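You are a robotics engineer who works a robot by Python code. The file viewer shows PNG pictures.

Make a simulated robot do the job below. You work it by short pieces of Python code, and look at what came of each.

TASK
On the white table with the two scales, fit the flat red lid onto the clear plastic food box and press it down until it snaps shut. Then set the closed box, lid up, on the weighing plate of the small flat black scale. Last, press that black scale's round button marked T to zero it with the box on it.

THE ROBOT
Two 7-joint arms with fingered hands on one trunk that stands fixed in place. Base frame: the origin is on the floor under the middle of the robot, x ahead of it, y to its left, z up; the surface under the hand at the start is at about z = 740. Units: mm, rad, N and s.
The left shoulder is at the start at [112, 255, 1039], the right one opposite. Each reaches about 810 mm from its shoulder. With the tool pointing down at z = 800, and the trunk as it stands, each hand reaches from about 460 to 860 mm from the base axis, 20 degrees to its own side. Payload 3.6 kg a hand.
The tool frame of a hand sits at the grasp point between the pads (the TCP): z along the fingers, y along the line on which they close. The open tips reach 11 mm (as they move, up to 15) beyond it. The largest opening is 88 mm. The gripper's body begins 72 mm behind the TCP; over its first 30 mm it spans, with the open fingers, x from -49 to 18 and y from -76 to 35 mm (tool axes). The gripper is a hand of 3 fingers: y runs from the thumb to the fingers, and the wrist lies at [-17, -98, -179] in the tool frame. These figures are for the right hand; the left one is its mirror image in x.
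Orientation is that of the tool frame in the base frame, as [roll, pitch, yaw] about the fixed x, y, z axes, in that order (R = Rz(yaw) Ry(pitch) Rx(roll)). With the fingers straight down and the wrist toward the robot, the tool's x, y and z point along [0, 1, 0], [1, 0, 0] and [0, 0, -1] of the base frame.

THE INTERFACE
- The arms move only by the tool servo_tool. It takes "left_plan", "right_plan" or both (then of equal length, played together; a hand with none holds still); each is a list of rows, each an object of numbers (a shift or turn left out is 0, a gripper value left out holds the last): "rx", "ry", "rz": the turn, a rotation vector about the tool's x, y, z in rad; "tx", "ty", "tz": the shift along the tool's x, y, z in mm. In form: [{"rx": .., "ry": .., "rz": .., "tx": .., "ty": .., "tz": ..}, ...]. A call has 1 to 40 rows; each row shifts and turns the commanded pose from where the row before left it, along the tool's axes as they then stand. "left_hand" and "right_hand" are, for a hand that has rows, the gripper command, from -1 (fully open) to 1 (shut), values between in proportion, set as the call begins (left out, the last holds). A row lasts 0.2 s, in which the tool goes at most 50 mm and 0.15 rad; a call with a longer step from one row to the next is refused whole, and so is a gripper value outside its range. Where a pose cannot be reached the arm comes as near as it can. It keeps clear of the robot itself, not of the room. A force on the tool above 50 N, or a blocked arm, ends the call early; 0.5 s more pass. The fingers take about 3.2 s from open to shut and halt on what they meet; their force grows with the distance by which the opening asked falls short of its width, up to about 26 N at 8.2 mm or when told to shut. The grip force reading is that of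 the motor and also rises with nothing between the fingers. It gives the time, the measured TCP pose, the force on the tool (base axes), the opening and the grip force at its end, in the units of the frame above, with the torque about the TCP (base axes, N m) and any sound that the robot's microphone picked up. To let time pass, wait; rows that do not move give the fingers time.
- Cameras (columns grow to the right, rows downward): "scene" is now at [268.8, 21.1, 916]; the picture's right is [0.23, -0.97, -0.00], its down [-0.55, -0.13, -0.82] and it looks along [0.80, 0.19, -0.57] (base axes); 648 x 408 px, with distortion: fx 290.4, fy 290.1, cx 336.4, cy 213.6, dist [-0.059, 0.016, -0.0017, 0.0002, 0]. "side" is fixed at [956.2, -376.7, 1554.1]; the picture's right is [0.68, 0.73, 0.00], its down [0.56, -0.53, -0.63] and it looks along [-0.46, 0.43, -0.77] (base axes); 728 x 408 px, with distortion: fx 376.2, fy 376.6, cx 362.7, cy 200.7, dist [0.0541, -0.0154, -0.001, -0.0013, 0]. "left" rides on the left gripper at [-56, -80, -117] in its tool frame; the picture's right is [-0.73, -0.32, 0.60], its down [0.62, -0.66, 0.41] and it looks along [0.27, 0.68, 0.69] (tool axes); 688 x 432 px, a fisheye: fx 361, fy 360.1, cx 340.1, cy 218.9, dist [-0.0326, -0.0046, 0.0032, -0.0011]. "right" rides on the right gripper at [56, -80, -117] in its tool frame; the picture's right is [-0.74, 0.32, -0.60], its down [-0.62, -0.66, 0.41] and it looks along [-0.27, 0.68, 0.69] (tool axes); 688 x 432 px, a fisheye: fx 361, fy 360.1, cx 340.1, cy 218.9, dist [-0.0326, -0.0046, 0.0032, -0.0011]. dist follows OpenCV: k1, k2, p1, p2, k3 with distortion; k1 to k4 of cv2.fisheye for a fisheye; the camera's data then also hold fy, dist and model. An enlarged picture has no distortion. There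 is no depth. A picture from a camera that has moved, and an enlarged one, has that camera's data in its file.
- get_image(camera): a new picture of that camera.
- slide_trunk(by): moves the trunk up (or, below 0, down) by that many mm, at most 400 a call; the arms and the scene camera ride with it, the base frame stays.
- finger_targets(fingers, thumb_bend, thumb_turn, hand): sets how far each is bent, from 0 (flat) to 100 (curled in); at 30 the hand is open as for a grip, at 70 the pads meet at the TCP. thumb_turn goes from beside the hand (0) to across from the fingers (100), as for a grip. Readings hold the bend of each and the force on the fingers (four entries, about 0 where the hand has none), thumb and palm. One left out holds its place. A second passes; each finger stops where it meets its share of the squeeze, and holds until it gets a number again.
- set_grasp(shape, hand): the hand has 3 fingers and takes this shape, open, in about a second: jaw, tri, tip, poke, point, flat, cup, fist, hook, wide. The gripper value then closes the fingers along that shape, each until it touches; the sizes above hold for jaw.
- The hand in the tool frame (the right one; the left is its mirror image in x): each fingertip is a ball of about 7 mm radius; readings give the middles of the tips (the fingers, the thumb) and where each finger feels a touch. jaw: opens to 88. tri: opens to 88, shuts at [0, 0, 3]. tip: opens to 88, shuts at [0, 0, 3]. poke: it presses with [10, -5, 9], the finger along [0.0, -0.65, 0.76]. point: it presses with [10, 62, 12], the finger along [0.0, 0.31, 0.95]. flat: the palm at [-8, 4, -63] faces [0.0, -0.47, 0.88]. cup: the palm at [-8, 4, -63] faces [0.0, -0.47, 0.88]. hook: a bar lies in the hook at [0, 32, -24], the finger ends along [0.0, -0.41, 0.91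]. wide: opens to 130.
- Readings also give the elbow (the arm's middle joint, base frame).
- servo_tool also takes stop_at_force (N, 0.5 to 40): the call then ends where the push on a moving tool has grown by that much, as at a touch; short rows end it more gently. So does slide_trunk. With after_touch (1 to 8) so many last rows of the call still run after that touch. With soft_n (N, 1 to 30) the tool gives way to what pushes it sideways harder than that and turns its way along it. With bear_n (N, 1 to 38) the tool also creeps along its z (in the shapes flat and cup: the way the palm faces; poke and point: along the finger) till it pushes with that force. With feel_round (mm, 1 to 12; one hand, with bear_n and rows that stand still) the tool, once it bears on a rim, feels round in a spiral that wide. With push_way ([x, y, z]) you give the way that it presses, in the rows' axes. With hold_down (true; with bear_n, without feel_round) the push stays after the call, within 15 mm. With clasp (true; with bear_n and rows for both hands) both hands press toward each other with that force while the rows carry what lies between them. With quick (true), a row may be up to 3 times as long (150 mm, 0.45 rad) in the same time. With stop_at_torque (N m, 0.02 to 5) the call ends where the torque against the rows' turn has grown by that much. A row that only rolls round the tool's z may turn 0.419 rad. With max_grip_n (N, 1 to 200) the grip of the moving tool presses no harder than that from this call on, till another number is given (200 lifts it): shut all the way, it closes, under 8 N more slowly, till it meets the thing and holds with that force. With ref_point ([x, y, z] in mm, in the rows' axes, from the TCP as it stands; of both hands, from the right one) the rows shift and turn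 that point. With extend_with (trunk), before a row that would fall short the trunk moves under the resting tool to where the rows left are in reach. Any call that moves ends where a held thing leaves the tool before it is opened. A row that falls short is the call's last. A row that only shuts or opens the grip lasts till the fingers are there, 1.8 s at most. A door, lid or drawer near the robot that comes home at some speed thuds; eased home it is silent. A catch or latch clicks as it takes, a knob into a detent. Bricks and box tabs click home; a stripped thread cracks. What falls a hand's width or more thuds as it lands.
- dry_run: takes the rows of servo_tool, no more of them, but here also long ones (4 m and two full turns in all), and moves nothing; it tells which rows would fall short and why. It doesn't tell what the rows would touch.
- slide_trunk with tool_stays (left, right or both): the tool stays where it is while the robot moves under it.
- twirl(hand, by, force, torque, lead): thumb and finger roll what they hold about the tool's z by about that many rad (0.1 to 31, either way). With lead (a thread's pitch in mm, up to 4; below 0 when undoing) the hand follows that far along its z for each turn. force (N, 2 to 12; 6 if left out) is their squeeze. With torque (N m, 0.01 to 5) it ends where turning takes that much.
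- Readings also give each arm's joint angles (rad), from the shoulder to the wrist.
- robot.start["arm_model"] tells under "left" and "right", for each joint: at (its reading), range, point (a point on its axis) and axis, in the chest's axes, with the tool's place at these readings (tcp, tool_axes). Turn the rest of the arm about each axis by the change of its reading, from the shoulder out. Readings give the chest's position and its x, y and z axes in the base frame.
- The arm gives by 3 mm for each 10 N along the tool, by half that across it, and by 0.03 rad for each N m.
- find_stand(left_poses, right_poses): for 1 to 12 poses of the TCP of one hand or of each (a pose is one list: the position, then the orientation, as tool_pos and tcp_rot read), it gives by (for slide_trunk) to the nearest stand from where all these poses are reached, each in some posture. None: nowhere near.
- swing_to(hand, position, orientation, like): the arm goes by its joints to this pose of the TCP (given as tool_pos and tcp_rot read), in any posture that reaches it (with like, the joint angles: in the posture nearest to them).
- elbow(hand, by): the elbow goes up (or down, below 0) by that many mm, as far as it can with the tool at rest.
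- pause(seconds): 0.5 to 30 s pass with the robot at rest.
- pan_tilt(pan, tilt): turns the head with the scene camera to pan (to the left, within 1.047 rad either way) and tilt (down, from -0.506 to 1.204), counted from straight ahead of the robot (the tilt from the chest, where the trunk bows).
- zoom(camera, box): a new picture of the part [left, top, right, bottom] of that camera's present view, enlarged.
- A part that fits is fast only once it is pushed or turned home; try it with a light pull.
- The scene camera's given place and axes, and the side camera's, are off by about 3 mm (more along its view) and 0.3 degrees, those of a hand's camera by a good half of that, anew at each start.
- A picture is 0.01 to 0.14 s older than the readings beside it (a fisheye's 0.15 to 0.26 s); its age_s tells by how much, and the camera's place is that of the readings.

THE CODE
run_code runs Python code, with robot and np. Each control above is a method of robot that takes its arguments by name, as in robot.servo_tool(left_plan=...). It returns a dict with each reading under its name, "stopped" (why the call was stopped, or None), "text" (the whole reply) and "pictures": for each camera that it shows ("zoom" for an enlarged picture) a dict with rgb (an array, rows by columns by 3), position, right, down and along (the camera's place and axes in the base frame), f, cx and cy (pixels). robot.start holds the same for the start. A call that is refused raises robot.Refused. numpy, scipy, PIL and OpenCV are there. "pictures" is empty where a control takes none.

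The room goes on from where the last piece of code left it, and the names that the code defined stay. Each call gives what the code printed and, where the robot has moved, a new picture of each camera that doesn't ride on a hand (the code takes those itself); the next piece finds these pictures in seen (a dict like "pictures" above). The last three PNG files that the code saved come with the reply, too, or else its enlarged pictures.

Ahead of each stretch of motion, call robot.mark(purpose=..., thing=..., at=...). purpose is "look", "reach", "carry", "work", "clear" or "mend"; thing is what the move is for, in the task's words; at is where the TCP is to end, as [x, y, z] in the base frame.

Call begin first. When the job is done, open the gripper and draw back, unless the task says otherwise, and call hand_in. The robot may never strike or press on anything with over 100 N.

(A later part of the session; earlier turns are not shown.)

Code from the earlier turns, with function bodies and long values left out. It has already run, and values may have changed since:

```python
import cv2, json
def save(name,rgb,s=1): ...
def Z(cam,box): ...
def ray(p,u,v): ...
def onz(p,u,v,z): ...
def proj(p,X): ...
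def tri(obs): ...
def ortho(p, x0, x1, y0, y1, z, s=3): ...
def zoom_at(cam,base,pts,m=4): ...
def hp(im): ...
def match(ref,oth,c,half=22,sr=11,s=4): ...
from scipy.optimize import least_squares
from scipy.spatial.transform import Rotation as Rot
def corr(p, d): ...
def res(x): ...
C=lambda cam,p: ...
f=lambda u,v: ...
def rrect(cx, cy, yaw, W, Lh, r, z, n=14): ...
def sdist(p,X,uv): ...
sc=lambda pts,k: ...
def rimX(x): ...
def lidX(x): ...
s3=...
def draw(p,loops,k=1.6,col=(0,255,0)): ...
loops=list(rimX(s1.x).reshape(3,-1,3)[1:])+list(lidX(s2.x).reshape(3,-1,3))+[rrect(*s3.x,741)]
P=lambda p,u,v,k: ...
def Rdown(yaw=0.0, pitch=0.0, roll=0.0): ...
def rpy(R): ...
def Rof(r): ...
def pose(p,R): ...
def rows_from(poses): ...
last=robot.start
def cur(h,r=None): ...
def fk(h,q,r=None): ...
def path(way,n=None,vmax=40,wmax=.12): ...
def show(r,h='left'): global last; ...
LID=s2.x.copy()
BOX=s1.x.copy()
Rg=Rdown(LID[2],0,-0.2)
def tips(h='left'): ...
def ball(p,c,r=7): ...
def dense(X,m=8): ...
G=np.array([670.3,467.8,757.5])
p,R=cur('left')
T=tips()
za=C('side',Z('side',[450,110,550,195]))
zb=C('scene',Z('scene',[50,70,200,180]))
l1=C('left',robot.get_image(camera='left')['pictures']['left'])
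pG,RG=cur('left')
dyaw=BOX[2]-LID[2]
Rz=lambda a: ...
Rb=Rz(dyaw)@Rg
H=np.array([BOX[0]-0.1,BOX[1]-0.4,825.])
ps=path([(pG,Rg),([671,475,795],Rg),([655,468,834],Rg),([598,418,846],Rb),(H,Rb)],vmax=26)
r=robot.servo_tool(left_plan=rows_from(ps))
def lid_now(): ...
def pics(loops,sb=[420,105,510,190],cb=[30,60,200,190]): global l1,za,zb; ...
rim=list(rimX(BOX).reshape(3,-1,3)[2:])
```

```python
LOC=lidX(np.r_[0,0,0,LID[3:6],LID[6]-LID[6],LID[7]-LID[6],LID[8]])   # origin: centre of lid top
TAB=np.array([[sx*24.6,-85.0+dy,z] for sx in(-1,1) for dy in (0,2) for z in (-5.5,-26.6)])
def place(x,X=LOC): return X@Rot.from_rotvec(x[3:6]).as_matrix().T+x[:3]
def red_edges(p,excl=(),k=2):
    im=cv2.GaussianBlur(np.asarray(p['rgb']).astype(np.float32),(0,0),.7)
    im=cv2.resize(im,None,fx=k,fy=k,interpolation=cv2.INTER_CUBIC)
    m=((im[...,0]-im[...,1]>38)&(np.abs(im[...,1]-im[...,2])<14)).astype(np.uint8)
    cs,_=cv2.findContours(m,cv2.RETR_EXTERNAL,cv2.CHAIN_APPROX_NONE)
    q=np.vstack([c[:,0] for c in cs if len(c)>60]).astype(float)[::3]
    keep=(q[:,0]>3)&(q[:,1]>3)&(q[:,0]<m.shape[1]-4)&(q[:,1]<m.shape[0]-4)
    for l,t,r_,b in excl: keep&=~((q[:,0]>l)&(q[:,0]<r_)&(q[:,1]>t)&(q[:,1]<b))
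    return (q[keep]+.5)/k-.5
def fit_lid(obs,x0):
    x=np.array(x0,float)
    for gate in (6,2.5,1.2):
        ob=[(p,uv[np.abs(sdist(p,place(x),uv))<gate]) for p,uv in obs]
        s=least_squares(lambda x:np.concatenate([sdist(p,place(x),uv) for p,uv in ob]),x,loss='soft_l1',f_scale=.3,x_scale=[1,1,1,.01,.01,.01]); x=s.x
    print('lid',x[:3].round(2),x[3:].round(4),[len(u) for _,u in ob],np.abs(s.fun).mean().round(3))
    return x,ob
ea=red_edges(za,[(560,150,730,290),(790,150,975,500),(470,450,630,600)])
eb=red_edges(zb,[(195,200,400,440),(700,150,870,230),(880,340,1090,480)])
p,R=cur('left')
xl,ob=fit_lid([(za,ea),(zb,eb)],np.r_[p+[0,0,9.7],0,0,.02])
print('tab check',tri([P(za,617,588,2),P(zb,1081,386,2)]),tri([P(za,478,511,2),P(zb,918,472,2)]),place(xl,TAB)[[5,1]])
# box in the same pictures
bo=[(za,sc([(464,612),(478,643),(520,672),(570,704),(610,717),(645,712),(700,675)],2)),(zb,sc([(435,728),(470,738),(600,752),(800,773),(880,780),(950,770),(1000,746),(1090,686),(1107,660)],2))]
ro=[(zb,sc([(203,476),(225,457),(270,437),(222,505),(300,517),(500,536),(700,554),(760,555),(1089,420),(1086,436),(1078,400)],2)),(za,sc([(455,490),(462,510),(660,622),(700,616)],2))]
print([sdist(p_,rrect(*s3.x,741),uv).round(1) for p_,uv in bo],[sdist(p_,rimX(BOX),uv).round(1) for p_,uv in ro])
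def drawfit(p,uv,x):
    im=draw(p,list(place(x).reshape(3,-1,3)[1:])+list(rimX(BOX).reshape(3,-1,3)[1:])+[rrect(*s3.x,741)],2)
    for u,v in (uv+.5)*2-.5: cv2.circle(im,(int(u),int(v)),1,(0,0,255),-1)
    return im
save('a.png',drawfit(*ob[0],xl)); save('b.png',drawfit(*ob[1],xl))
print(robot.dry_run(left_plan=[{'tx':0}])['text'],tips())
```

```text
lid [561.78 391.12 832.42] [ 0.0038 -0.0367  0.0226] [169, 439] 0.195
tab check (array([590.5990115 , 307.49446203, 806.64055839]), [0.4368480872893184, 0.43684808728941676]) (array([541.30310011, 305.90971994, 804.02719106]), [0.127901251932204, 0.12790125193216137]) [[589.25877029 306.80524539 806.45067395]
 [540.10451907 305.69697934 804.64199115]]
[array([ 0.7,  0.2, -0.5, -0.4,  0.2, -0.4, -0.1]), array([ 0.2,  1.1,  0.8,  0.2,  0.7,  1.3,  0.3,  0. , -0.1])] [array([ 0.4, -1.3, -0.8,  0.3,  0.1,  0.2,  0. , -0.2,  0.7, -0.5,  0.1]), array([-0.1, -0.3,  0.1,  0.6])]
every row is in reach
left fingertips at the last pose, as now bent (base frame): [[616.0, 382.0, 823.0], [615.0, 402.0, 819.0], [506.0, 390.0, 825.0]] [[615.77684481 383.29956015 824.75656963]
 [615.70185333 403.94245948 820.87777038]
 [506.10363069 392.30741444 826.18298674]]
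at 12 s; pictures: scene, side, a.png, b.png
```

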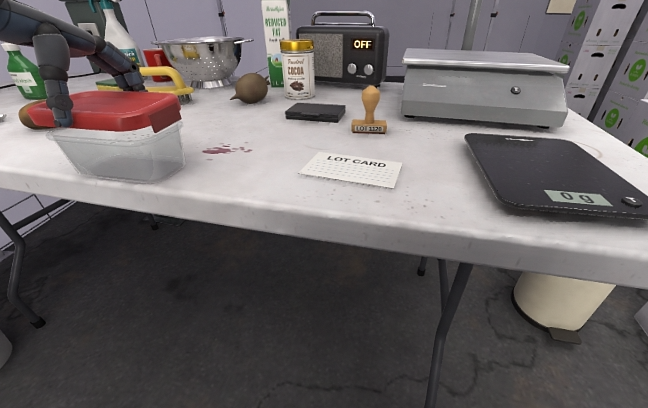

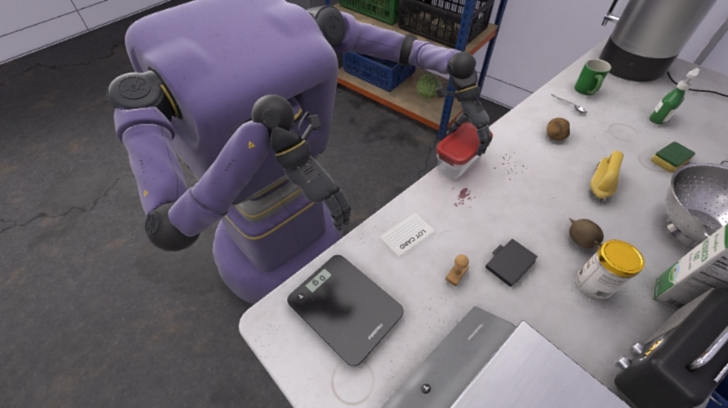

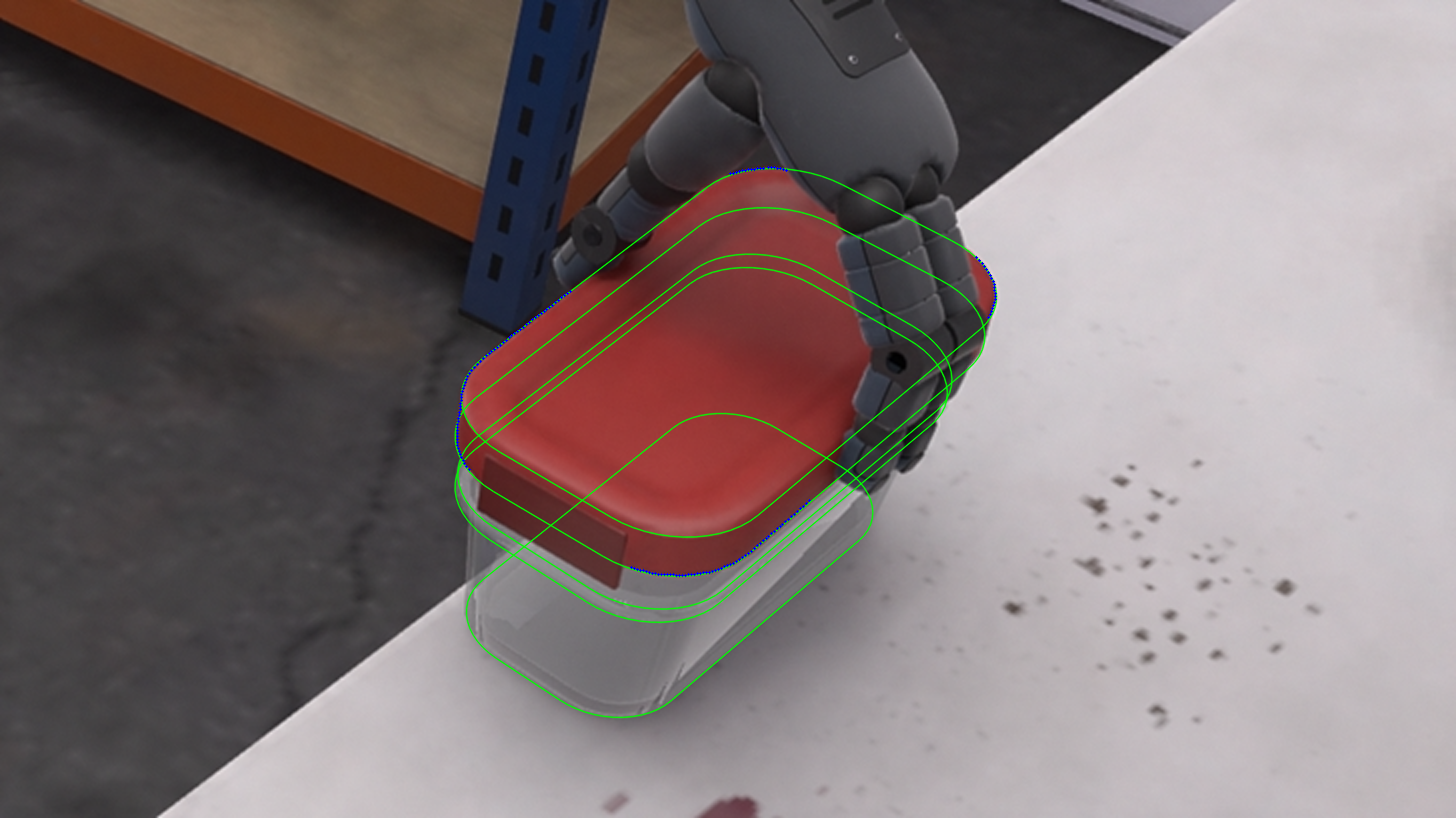

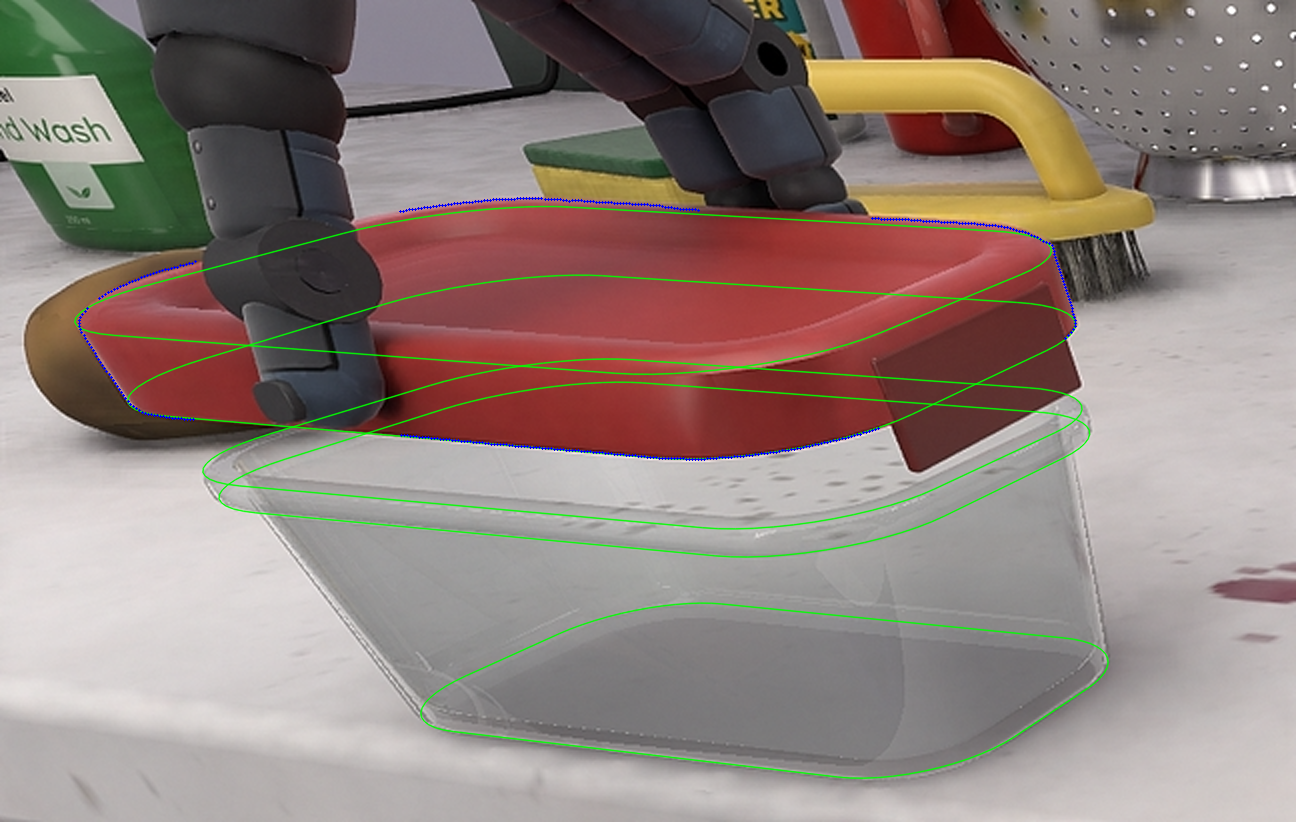

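```python
def rel_rows(R,steps):
    # steps: (shift in base axes, turn in base axes)
    ps=[(np.zeros(3),R)]
    for d,w in steps:
        ps.append((ps[-1][0]+np.array(d,float),Rot.from_rotvec(w).as_matrix()@ps[-1][1]))
    return rows_from(ps),ps[-1][1]
w=np.array([-0.003,0.035,-0.001])
steps=[([-0.05,-0.4,-1.2],w/2)]*2+[([0,0,-2.5],[0,0,0])]*12
rows,Rc=rel_rows(Rb,steps)
r=robot.servo_tool(left_plan=rows,stop_at_force=4); show(r)
pics(list(rimX(BOX).reshape(3,-1,3)[1:2])+[rrect(*s3.x,741)])
```

```text
clock: 14.7
left_tool_pos: [562.0, 390.0, 805.0]
left_tcp_rot: [-3.114, 0.203, 1.594]
left_wrist_force: [-0.2, -0.8, 1.1]
left_wrist_torque: [0.07, -0.06, -0.02]
left_finger_gap: 90.7
left_grasp_force: 26.3
left_shape: wide
left_bend: [29.0, 34.0, 97.0]
left_finger forces: [13.1, 23.3, 0.0, 0.0, 34.2, 0.0]
left_fingertips: [[-10.2, 52.6, 3.2], [10.8, 52.9, 2.9], [0.3, -56.9, -0.1]]
left_touch: [[-10.2, 47.7, 0.0], [9.8, 49.1, -11.7], [-0.3, -49.7, -5.3]]
left_joint angles: [0.63, 1.047, -0.211, 1.878, 1.068, -1.265, 0.478]
left_elbow: [198.6, 523.7, 900.9]
left joints allow a turn about the tool's z of: [3.142, -2.967]
trunk travel left (down, up): [-184.0, 573.0]
chest position: [97.4, 1.1, 1040.9]
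chest axes: [[0.9695, -0.0002, -0.2452], [0.0, 1.0, -0.0007], [0.2452, 0.0007, 0.9695]]
head pan, tilt: [0.234, 0.599]
stopped in row 12 (left hand): the force on the tool changed by as much as was asked; the commanded pose now lies on the row's line, as far along as the tool got
stopped: stopped in row 12 (left hand): the force on the tool changed by as much as was asked; the commanded pose now lies on the row's line, as far along as the tool got
at 15 s; pictures: scene, side, a.png, b.png, c.png
```

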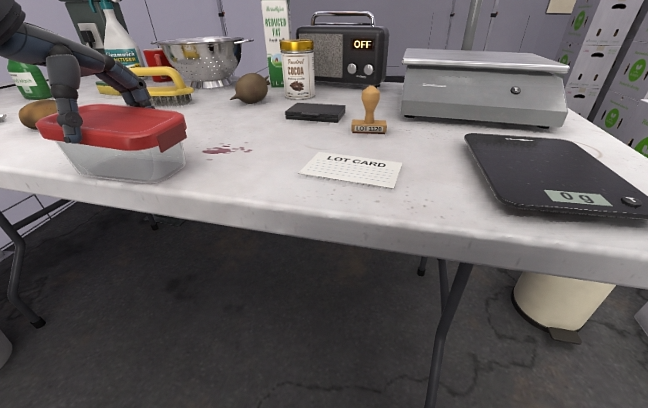

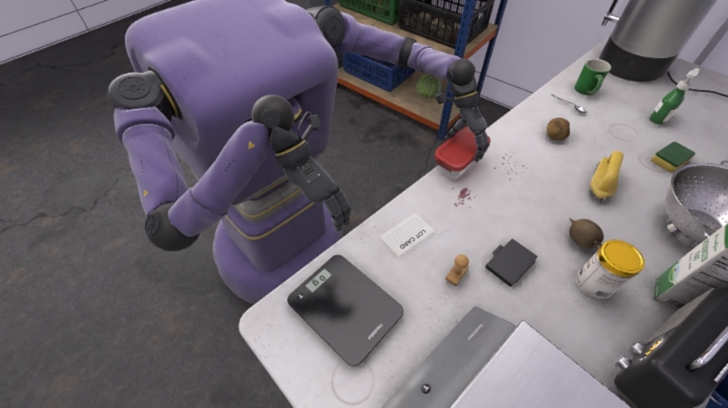

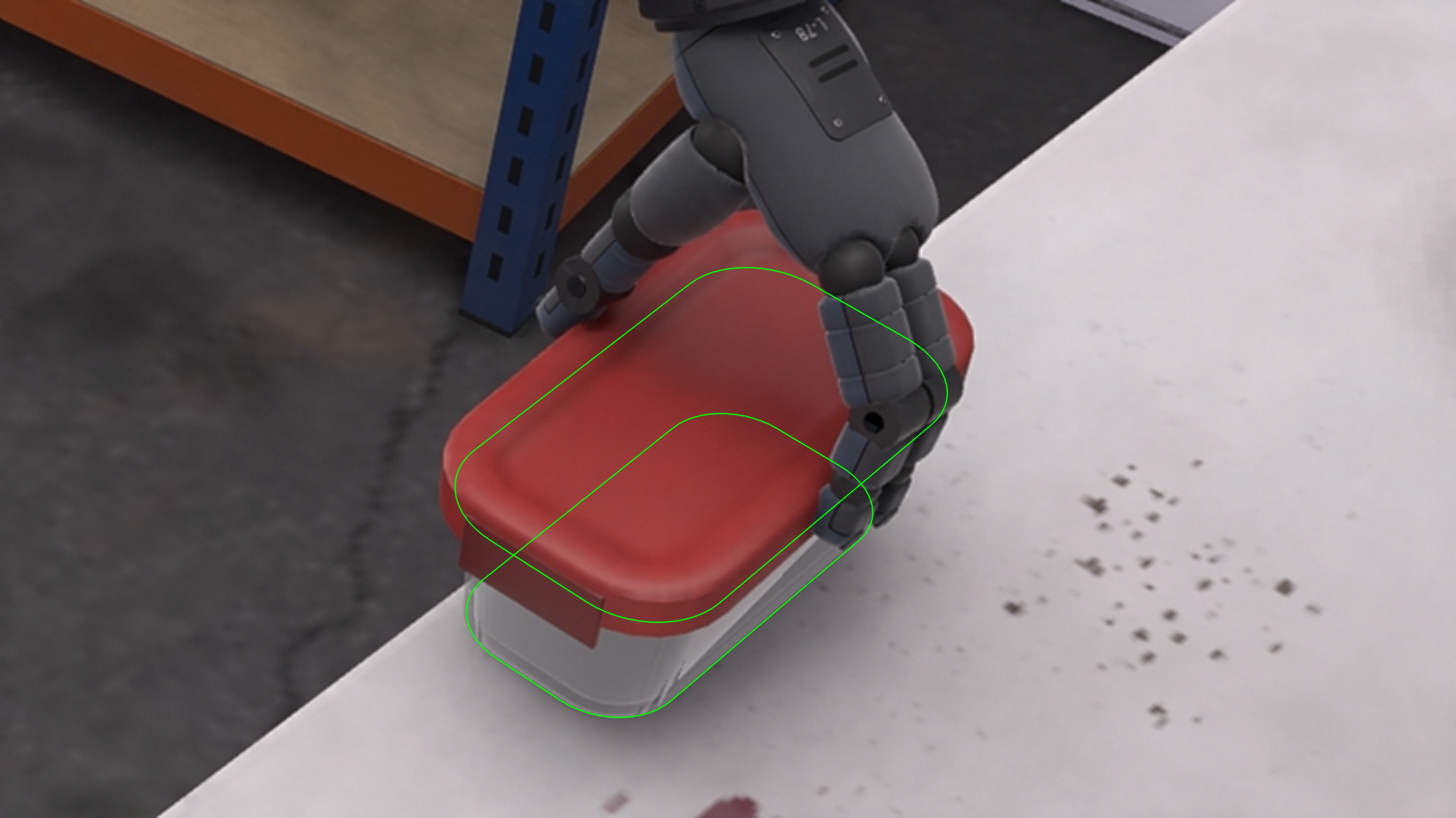

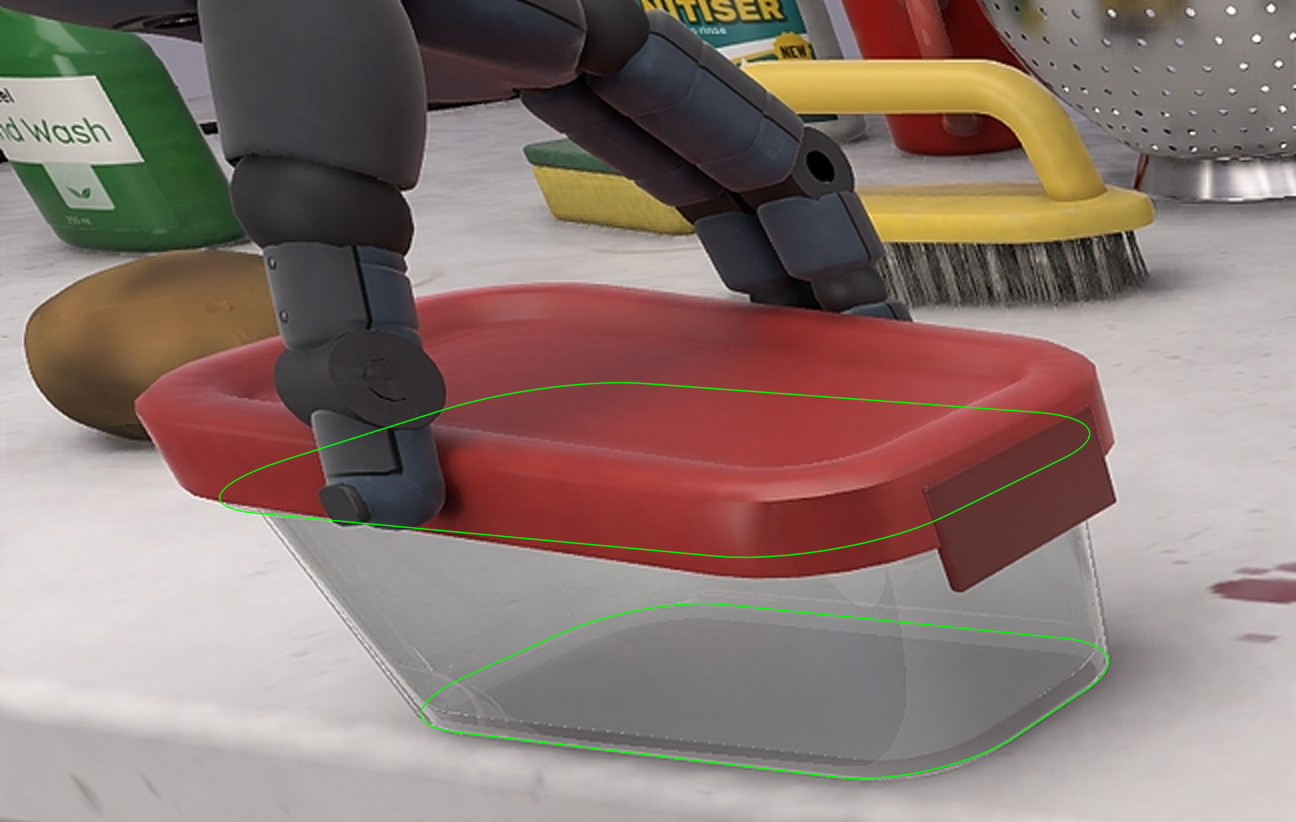

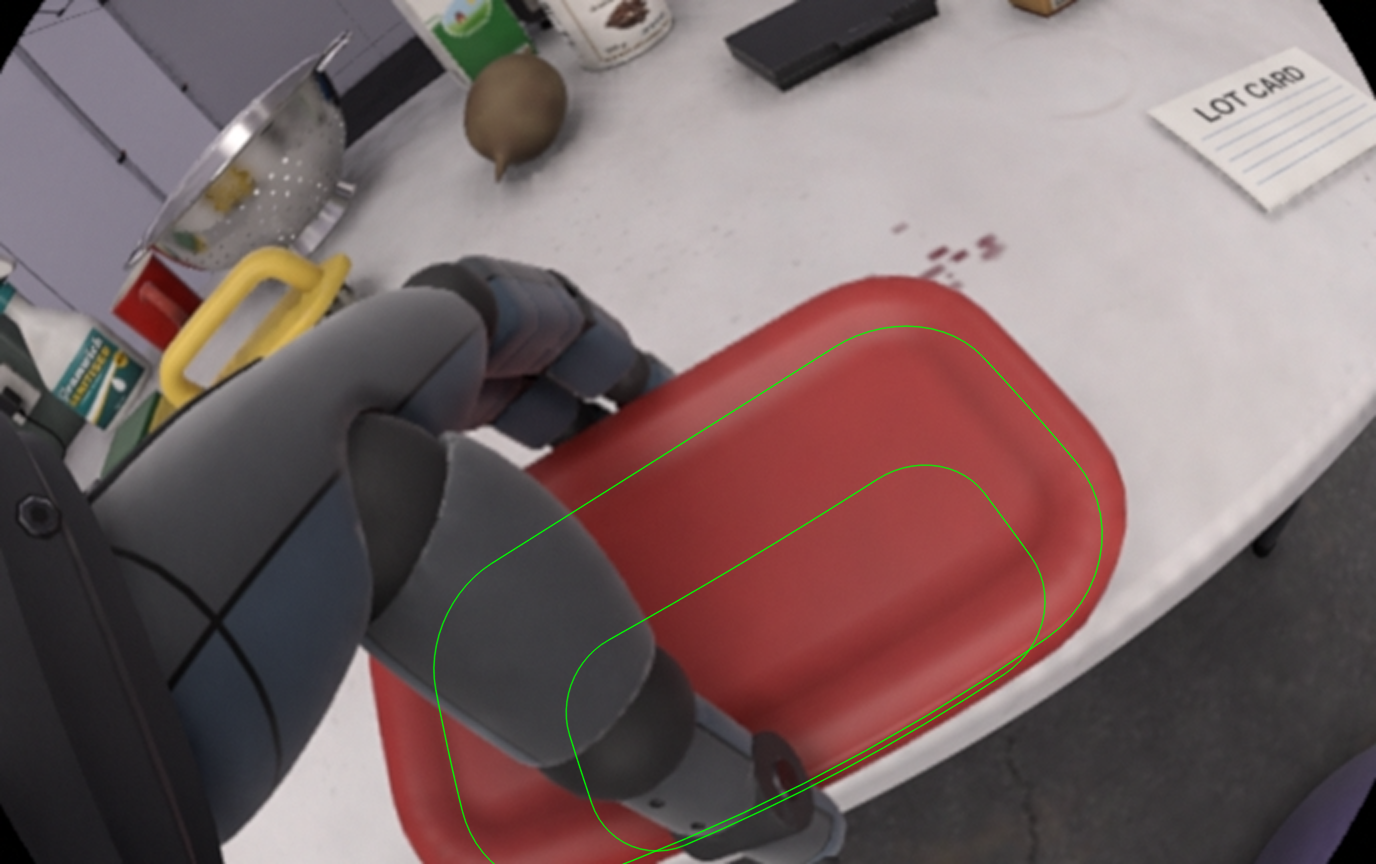

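```python
ea=red_edges(za,[(545,200,715,340),(760,200,950,550),(455,510,610,650),(900,370,980,500)])
eb=red_edges(zb,[(270,290,460,535),(740,250,920,335),(930,480,1125,600)])
xl2,ob=fit_lid([(za,ea),(zb,eb)],np.r_[561.8,390.2,810,0.03,0,.02])
print('tab check',tri([P(za,595,648,2),P(zb,1116,500,2)]),tri([P(za,458,567,2),P(zb,960,592,2)]),place(xl2,TAB)[[5,1]])
save('a.png',drawfit(*ob[0],xl2)); save('b.png',drawfit(*ob[1],xl2))
```

```text
lid [561.24 388.6  812.44] [ 0.0503 -0.016   0.0203] [169, 452] 0.143
tab check (array([589.35685886, 306.18703424, 782.01095915]), [0.23170731581590523, 0.23170731581604873]) (array([539.49184267, 304.55053633, 780.4797728 ]), [0.16895986069238064, 0.1689598606924097]) [[587.99447212 305.55203431 782.02422297]
 [538.81084615 304.57566957 781.2132682 ]]
at 15 s; pictures: a.png, b.png
```

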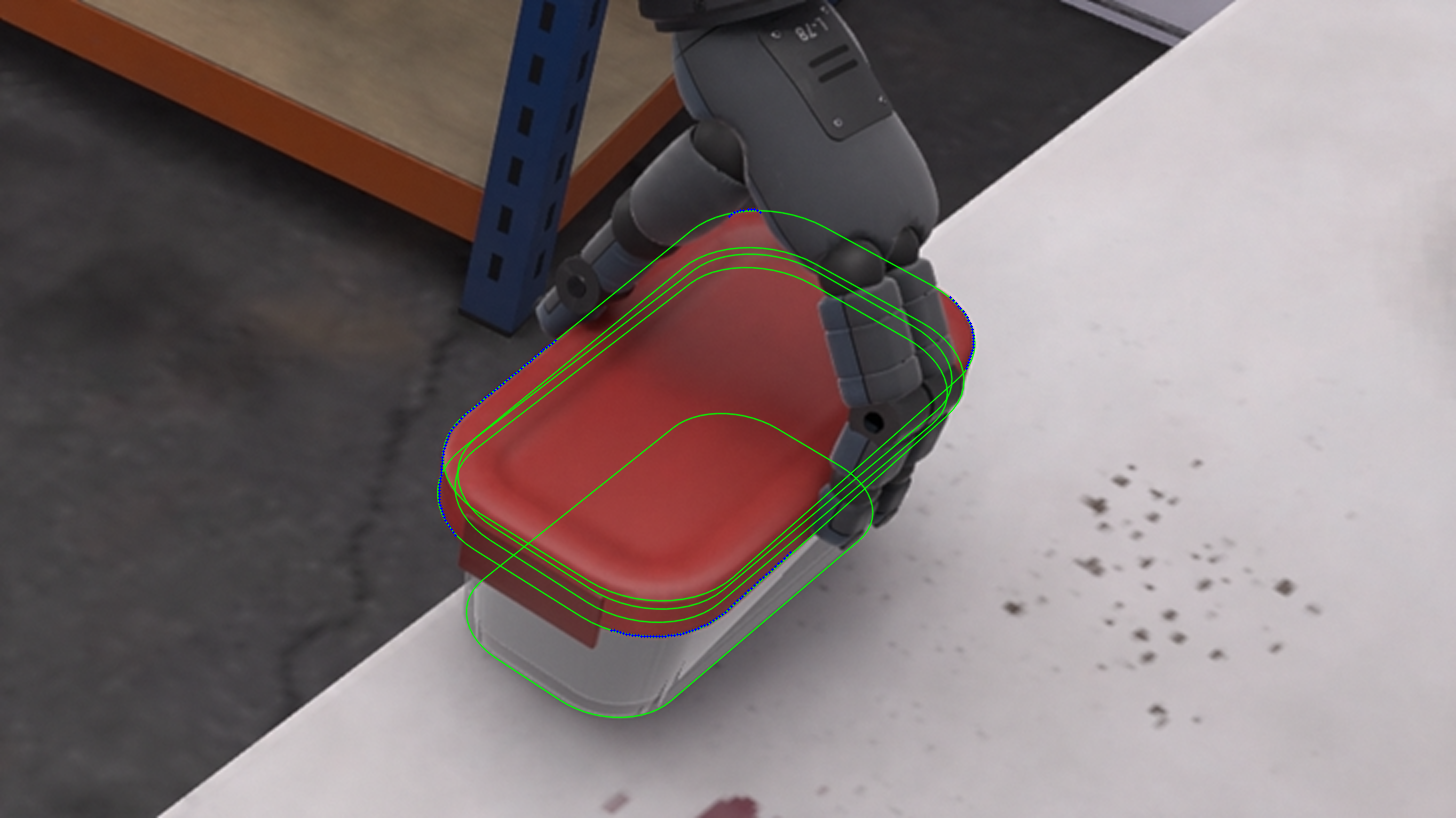

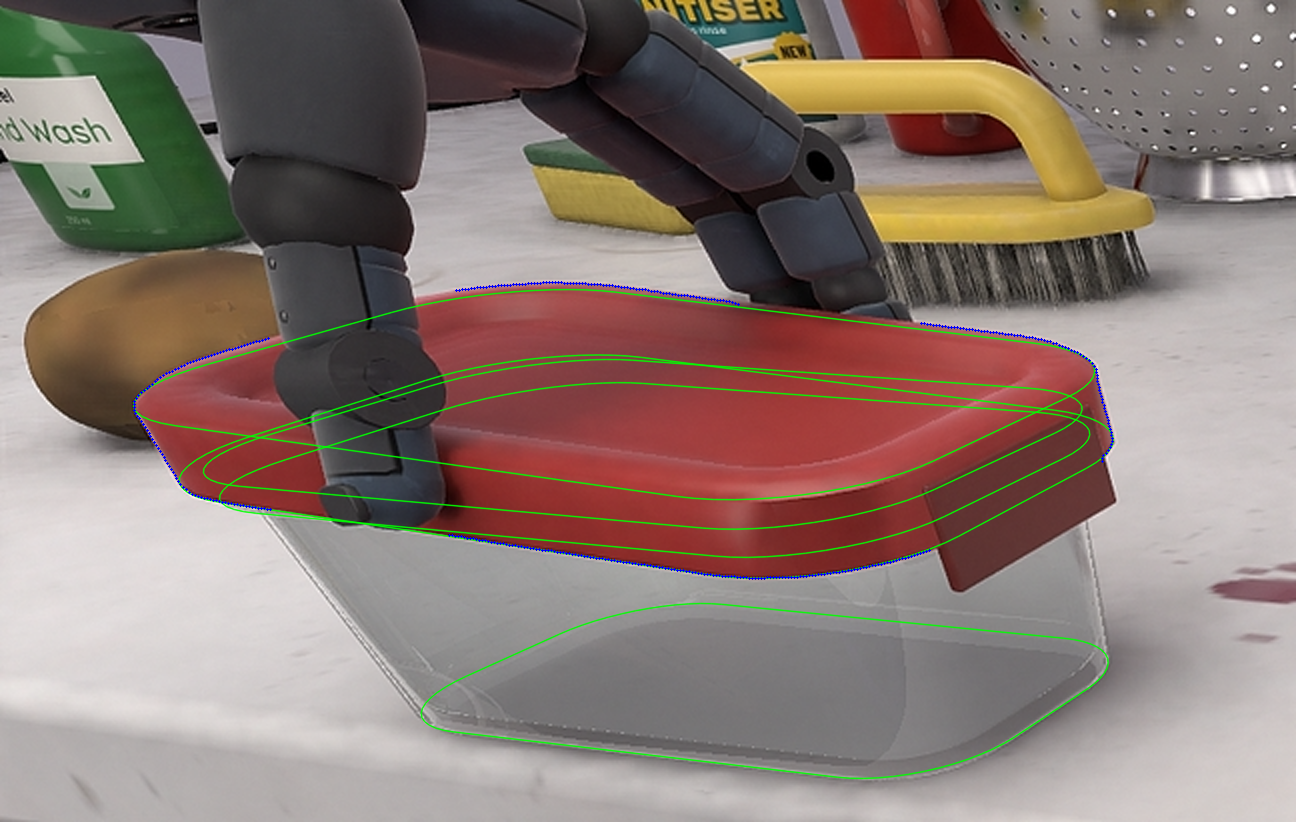

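```python
robot.mark(purpose='work',thing='flat red lid',at=[562.,391.,797.])
w=np.array([-0.02,0.012,0])
steps=[([0.15,0.8,0],w/2)]*2+[([0,0,-1.2],[0,0,0])]*8
rows,Rc=rel_rows(Rc,steps)
r=robot.servo_tool(left_plan=rows,stop_at_force=6); show(r)
pics(list(rimX(BOX).reshape(3,-1,3)[1:2])+[rrect(*s3.x,741)])
ea=red_edges(za,[(540,200,715,350),(755,200,950,560),(450,510,610,660),(900,370,980,500)])
eb=red_edges(zb,[(270,290,470,555),(740,250,930,355),(930,480,1130,620)])
xl3,ob=fit_lid([(za,ea),(zb,eb)],np.r_[561.8,390.2,808,0.02,0,.02])
save('a.png',drawfit(*ob[0],xl3)); save('b.png',drawfit(*ob[1],xl3))
```

```text
clock: 17.1
left_tool_pos: [561.5, 393.4, 801.8]
left_tcp_rot: [-3.093, 0.223, 1.6]
left_wrist_force: [-0.1, -0.8, 2.5]
left_wrist_torque: [0.03, -0.01, 0.0]
left_finger_gap: 90.7
left_grasp_force: 25.4
left_shape: wide
left_bend: [29.0, 34.0, 96.0]
left_finger forces: [15.3, 21.5, 0.0, 0.1, 35.3, 0.0]
left_fingertips: [[-10.2, 52.6, 3.2], [10.8, 52.9, 2.9], [-0.4, -55.8, -1.8]]
left_touch: [[-9.4, 47.9, -0.2], [10.2, 47.7, -11.2], [-1.3, -50.0, -5.5]]
left_joint angles: [0.632, 1.04, -0.213, 1.848, 1.087, -1.264, 0.463]
left_elbow: [199.1, 520.9, 899.6]
left joints allow a turn about the tool's z of: [2.967, -2.793]
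trunk travel left (down, up): [-184.0, 573.0]
chest position: [97.2, 1.0, 1040.9]
chest axes: [[0.9695, -0.0002, -0.2451], [0.0, 1.0, -0.0007], [0.2451, 0.0006, 0.9695]]
head pan, tilt: [0.234, 0.599]
stopped in row 9 (left hand): the force on the tool changed by as much as was asked; the commanded pose now lies on the row's line, as far along as the tool got
stopped: stopped in row 9 (left hand): the force on the tool changed by as much as was asked; the commanded pose now lies on the row's line, as far along as the tool got
lid [562.46 390.81 807.94] [-0.0038  0.0027  0.0294] [151, 419] 0.136
at 17 s; pictures: scene, side, c.png, a.png, b.png
```

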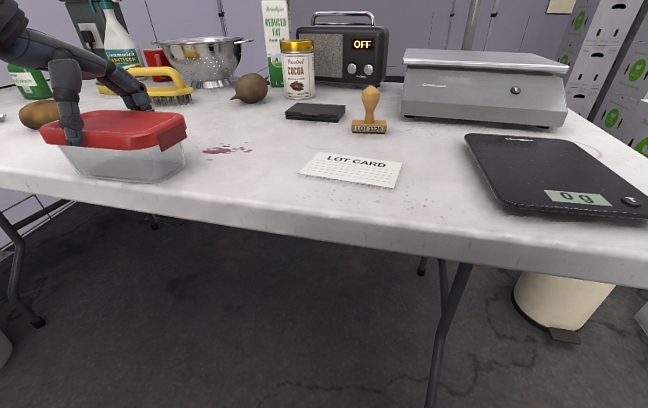

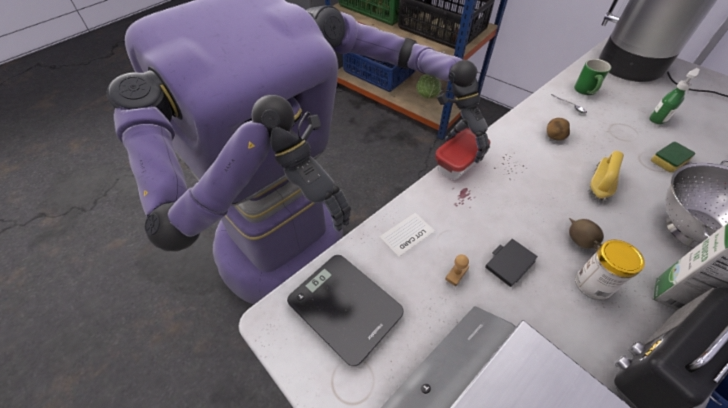

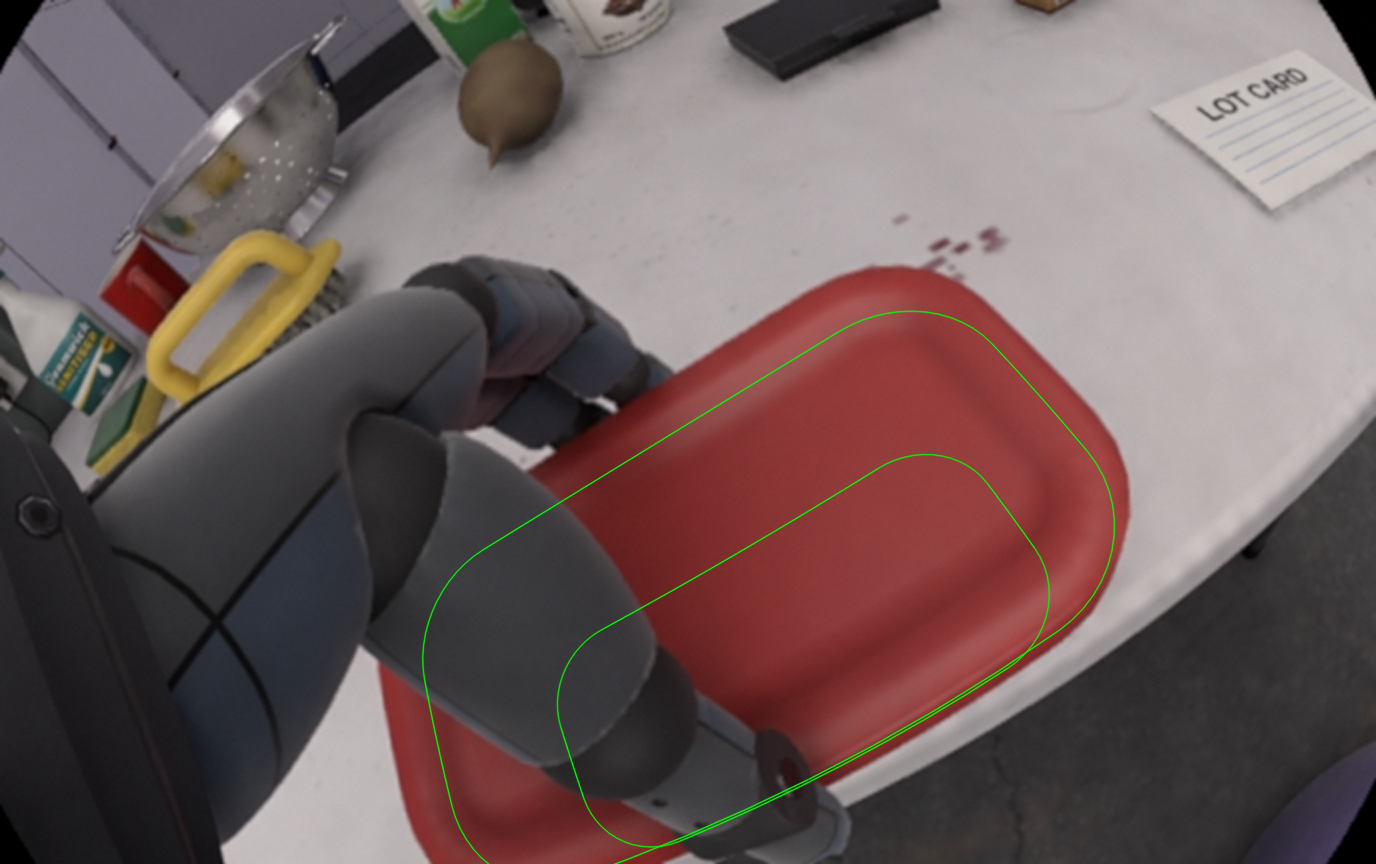

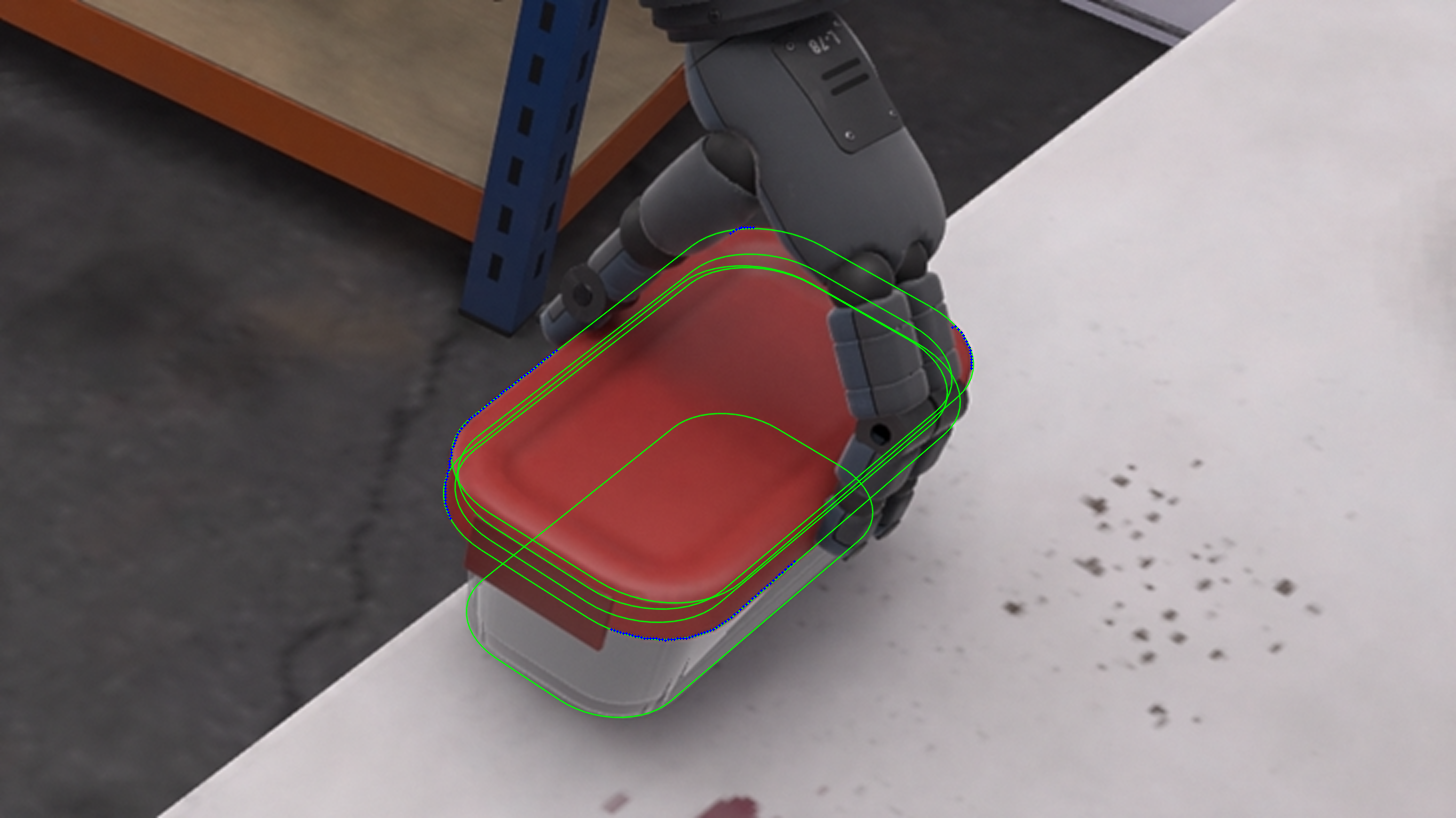

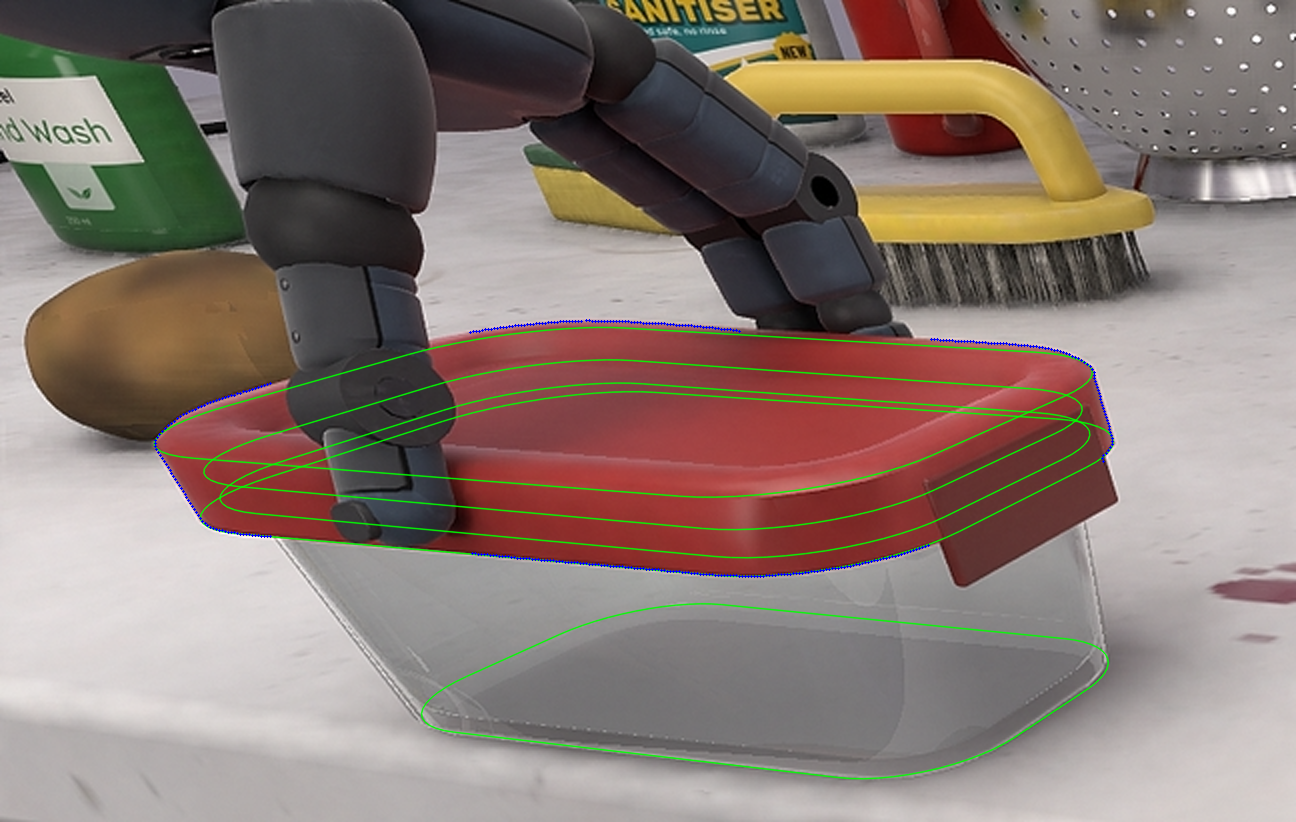

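```python
steps=[([0,0,-1.4],[0,0,0])]*12
rows,Rc=rel_rows(Rc,steps)
r=robot.servo_tool(left_plan=rows,stop_at_force=32); show(r)
pics(list(rimX(BOX).reshape(3,-1,3)[1:2])+[rrect(*s3.x,741)])
ea=red_edges(za,[(525,200,715,380),(740,200,950,590),(450,510,610,670),(900,370,980,500)])
eb=red_edges(zb,[(270,290,490,600),(740,250,950,375),(930,480,1130,630)])
xl4,ob=fit_lid([(za,ea),(zb,eb)],np.r_[562,390.5,806,0.0,0,.025])
save('a.png',drawfit(*ob[0],xl4)); save('b.png',drawfit(*ob[1],xl4))
```

```text
clock: 19.7
left_tool_pos: [562.9, 392.8, 798.6]
left_tcp_rot: [-3.108, 0.225, 1.593]
left_wrist_force: [-7.4, 1.4, 25.5]
left_wrist_torque: [-0.04, 0.06, -0.15]
left_finger_gap: 91.0
left_grasp_force: 26.3
left_shape: wide
left_bend: [29.0, 34.0, 95.0]
left_finger forces: [15.7, 14.6, 0.1, 0.0, 39.7, 0.1]
left_fingertips: [[-9.8, 53.8, 1.6], [9.9, 53.8, 1.8], [-3.3, -55.9, -0.4]]
left_touch: [[-10.1, 48.1, -0.9], [8.7, 48.1, -11.9], [-2.7, -50.4, -8.1]]
left_joint angles: [0.621, 1.033, -0.213, 1.838, 1.08, -1.241, 0.45]
left_elbow: [199.9, 522.7, 892.3]
left joints allow a turn about the tool's z of: [2.967, -2.793]
trunk travel left (down, up): [-184.0, 573.0]
chest position: [94.6, 1.1, 1041.5]
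chest axes: [[0.9702, 0.0003, -0.2423], [-0.0002, 1.0, 0.0004], [0.2423, -0.0003, 0.9702]]
head pan, tilt: [0.234, 0.599]
heard: snap
stopped: None
lid [562.92 390.5  806.74] [-0.0036  0.0031  0.0374] [123, 388] 0.115
at 20 s; pictures: scene, side, c.png, a.png, b.png
```

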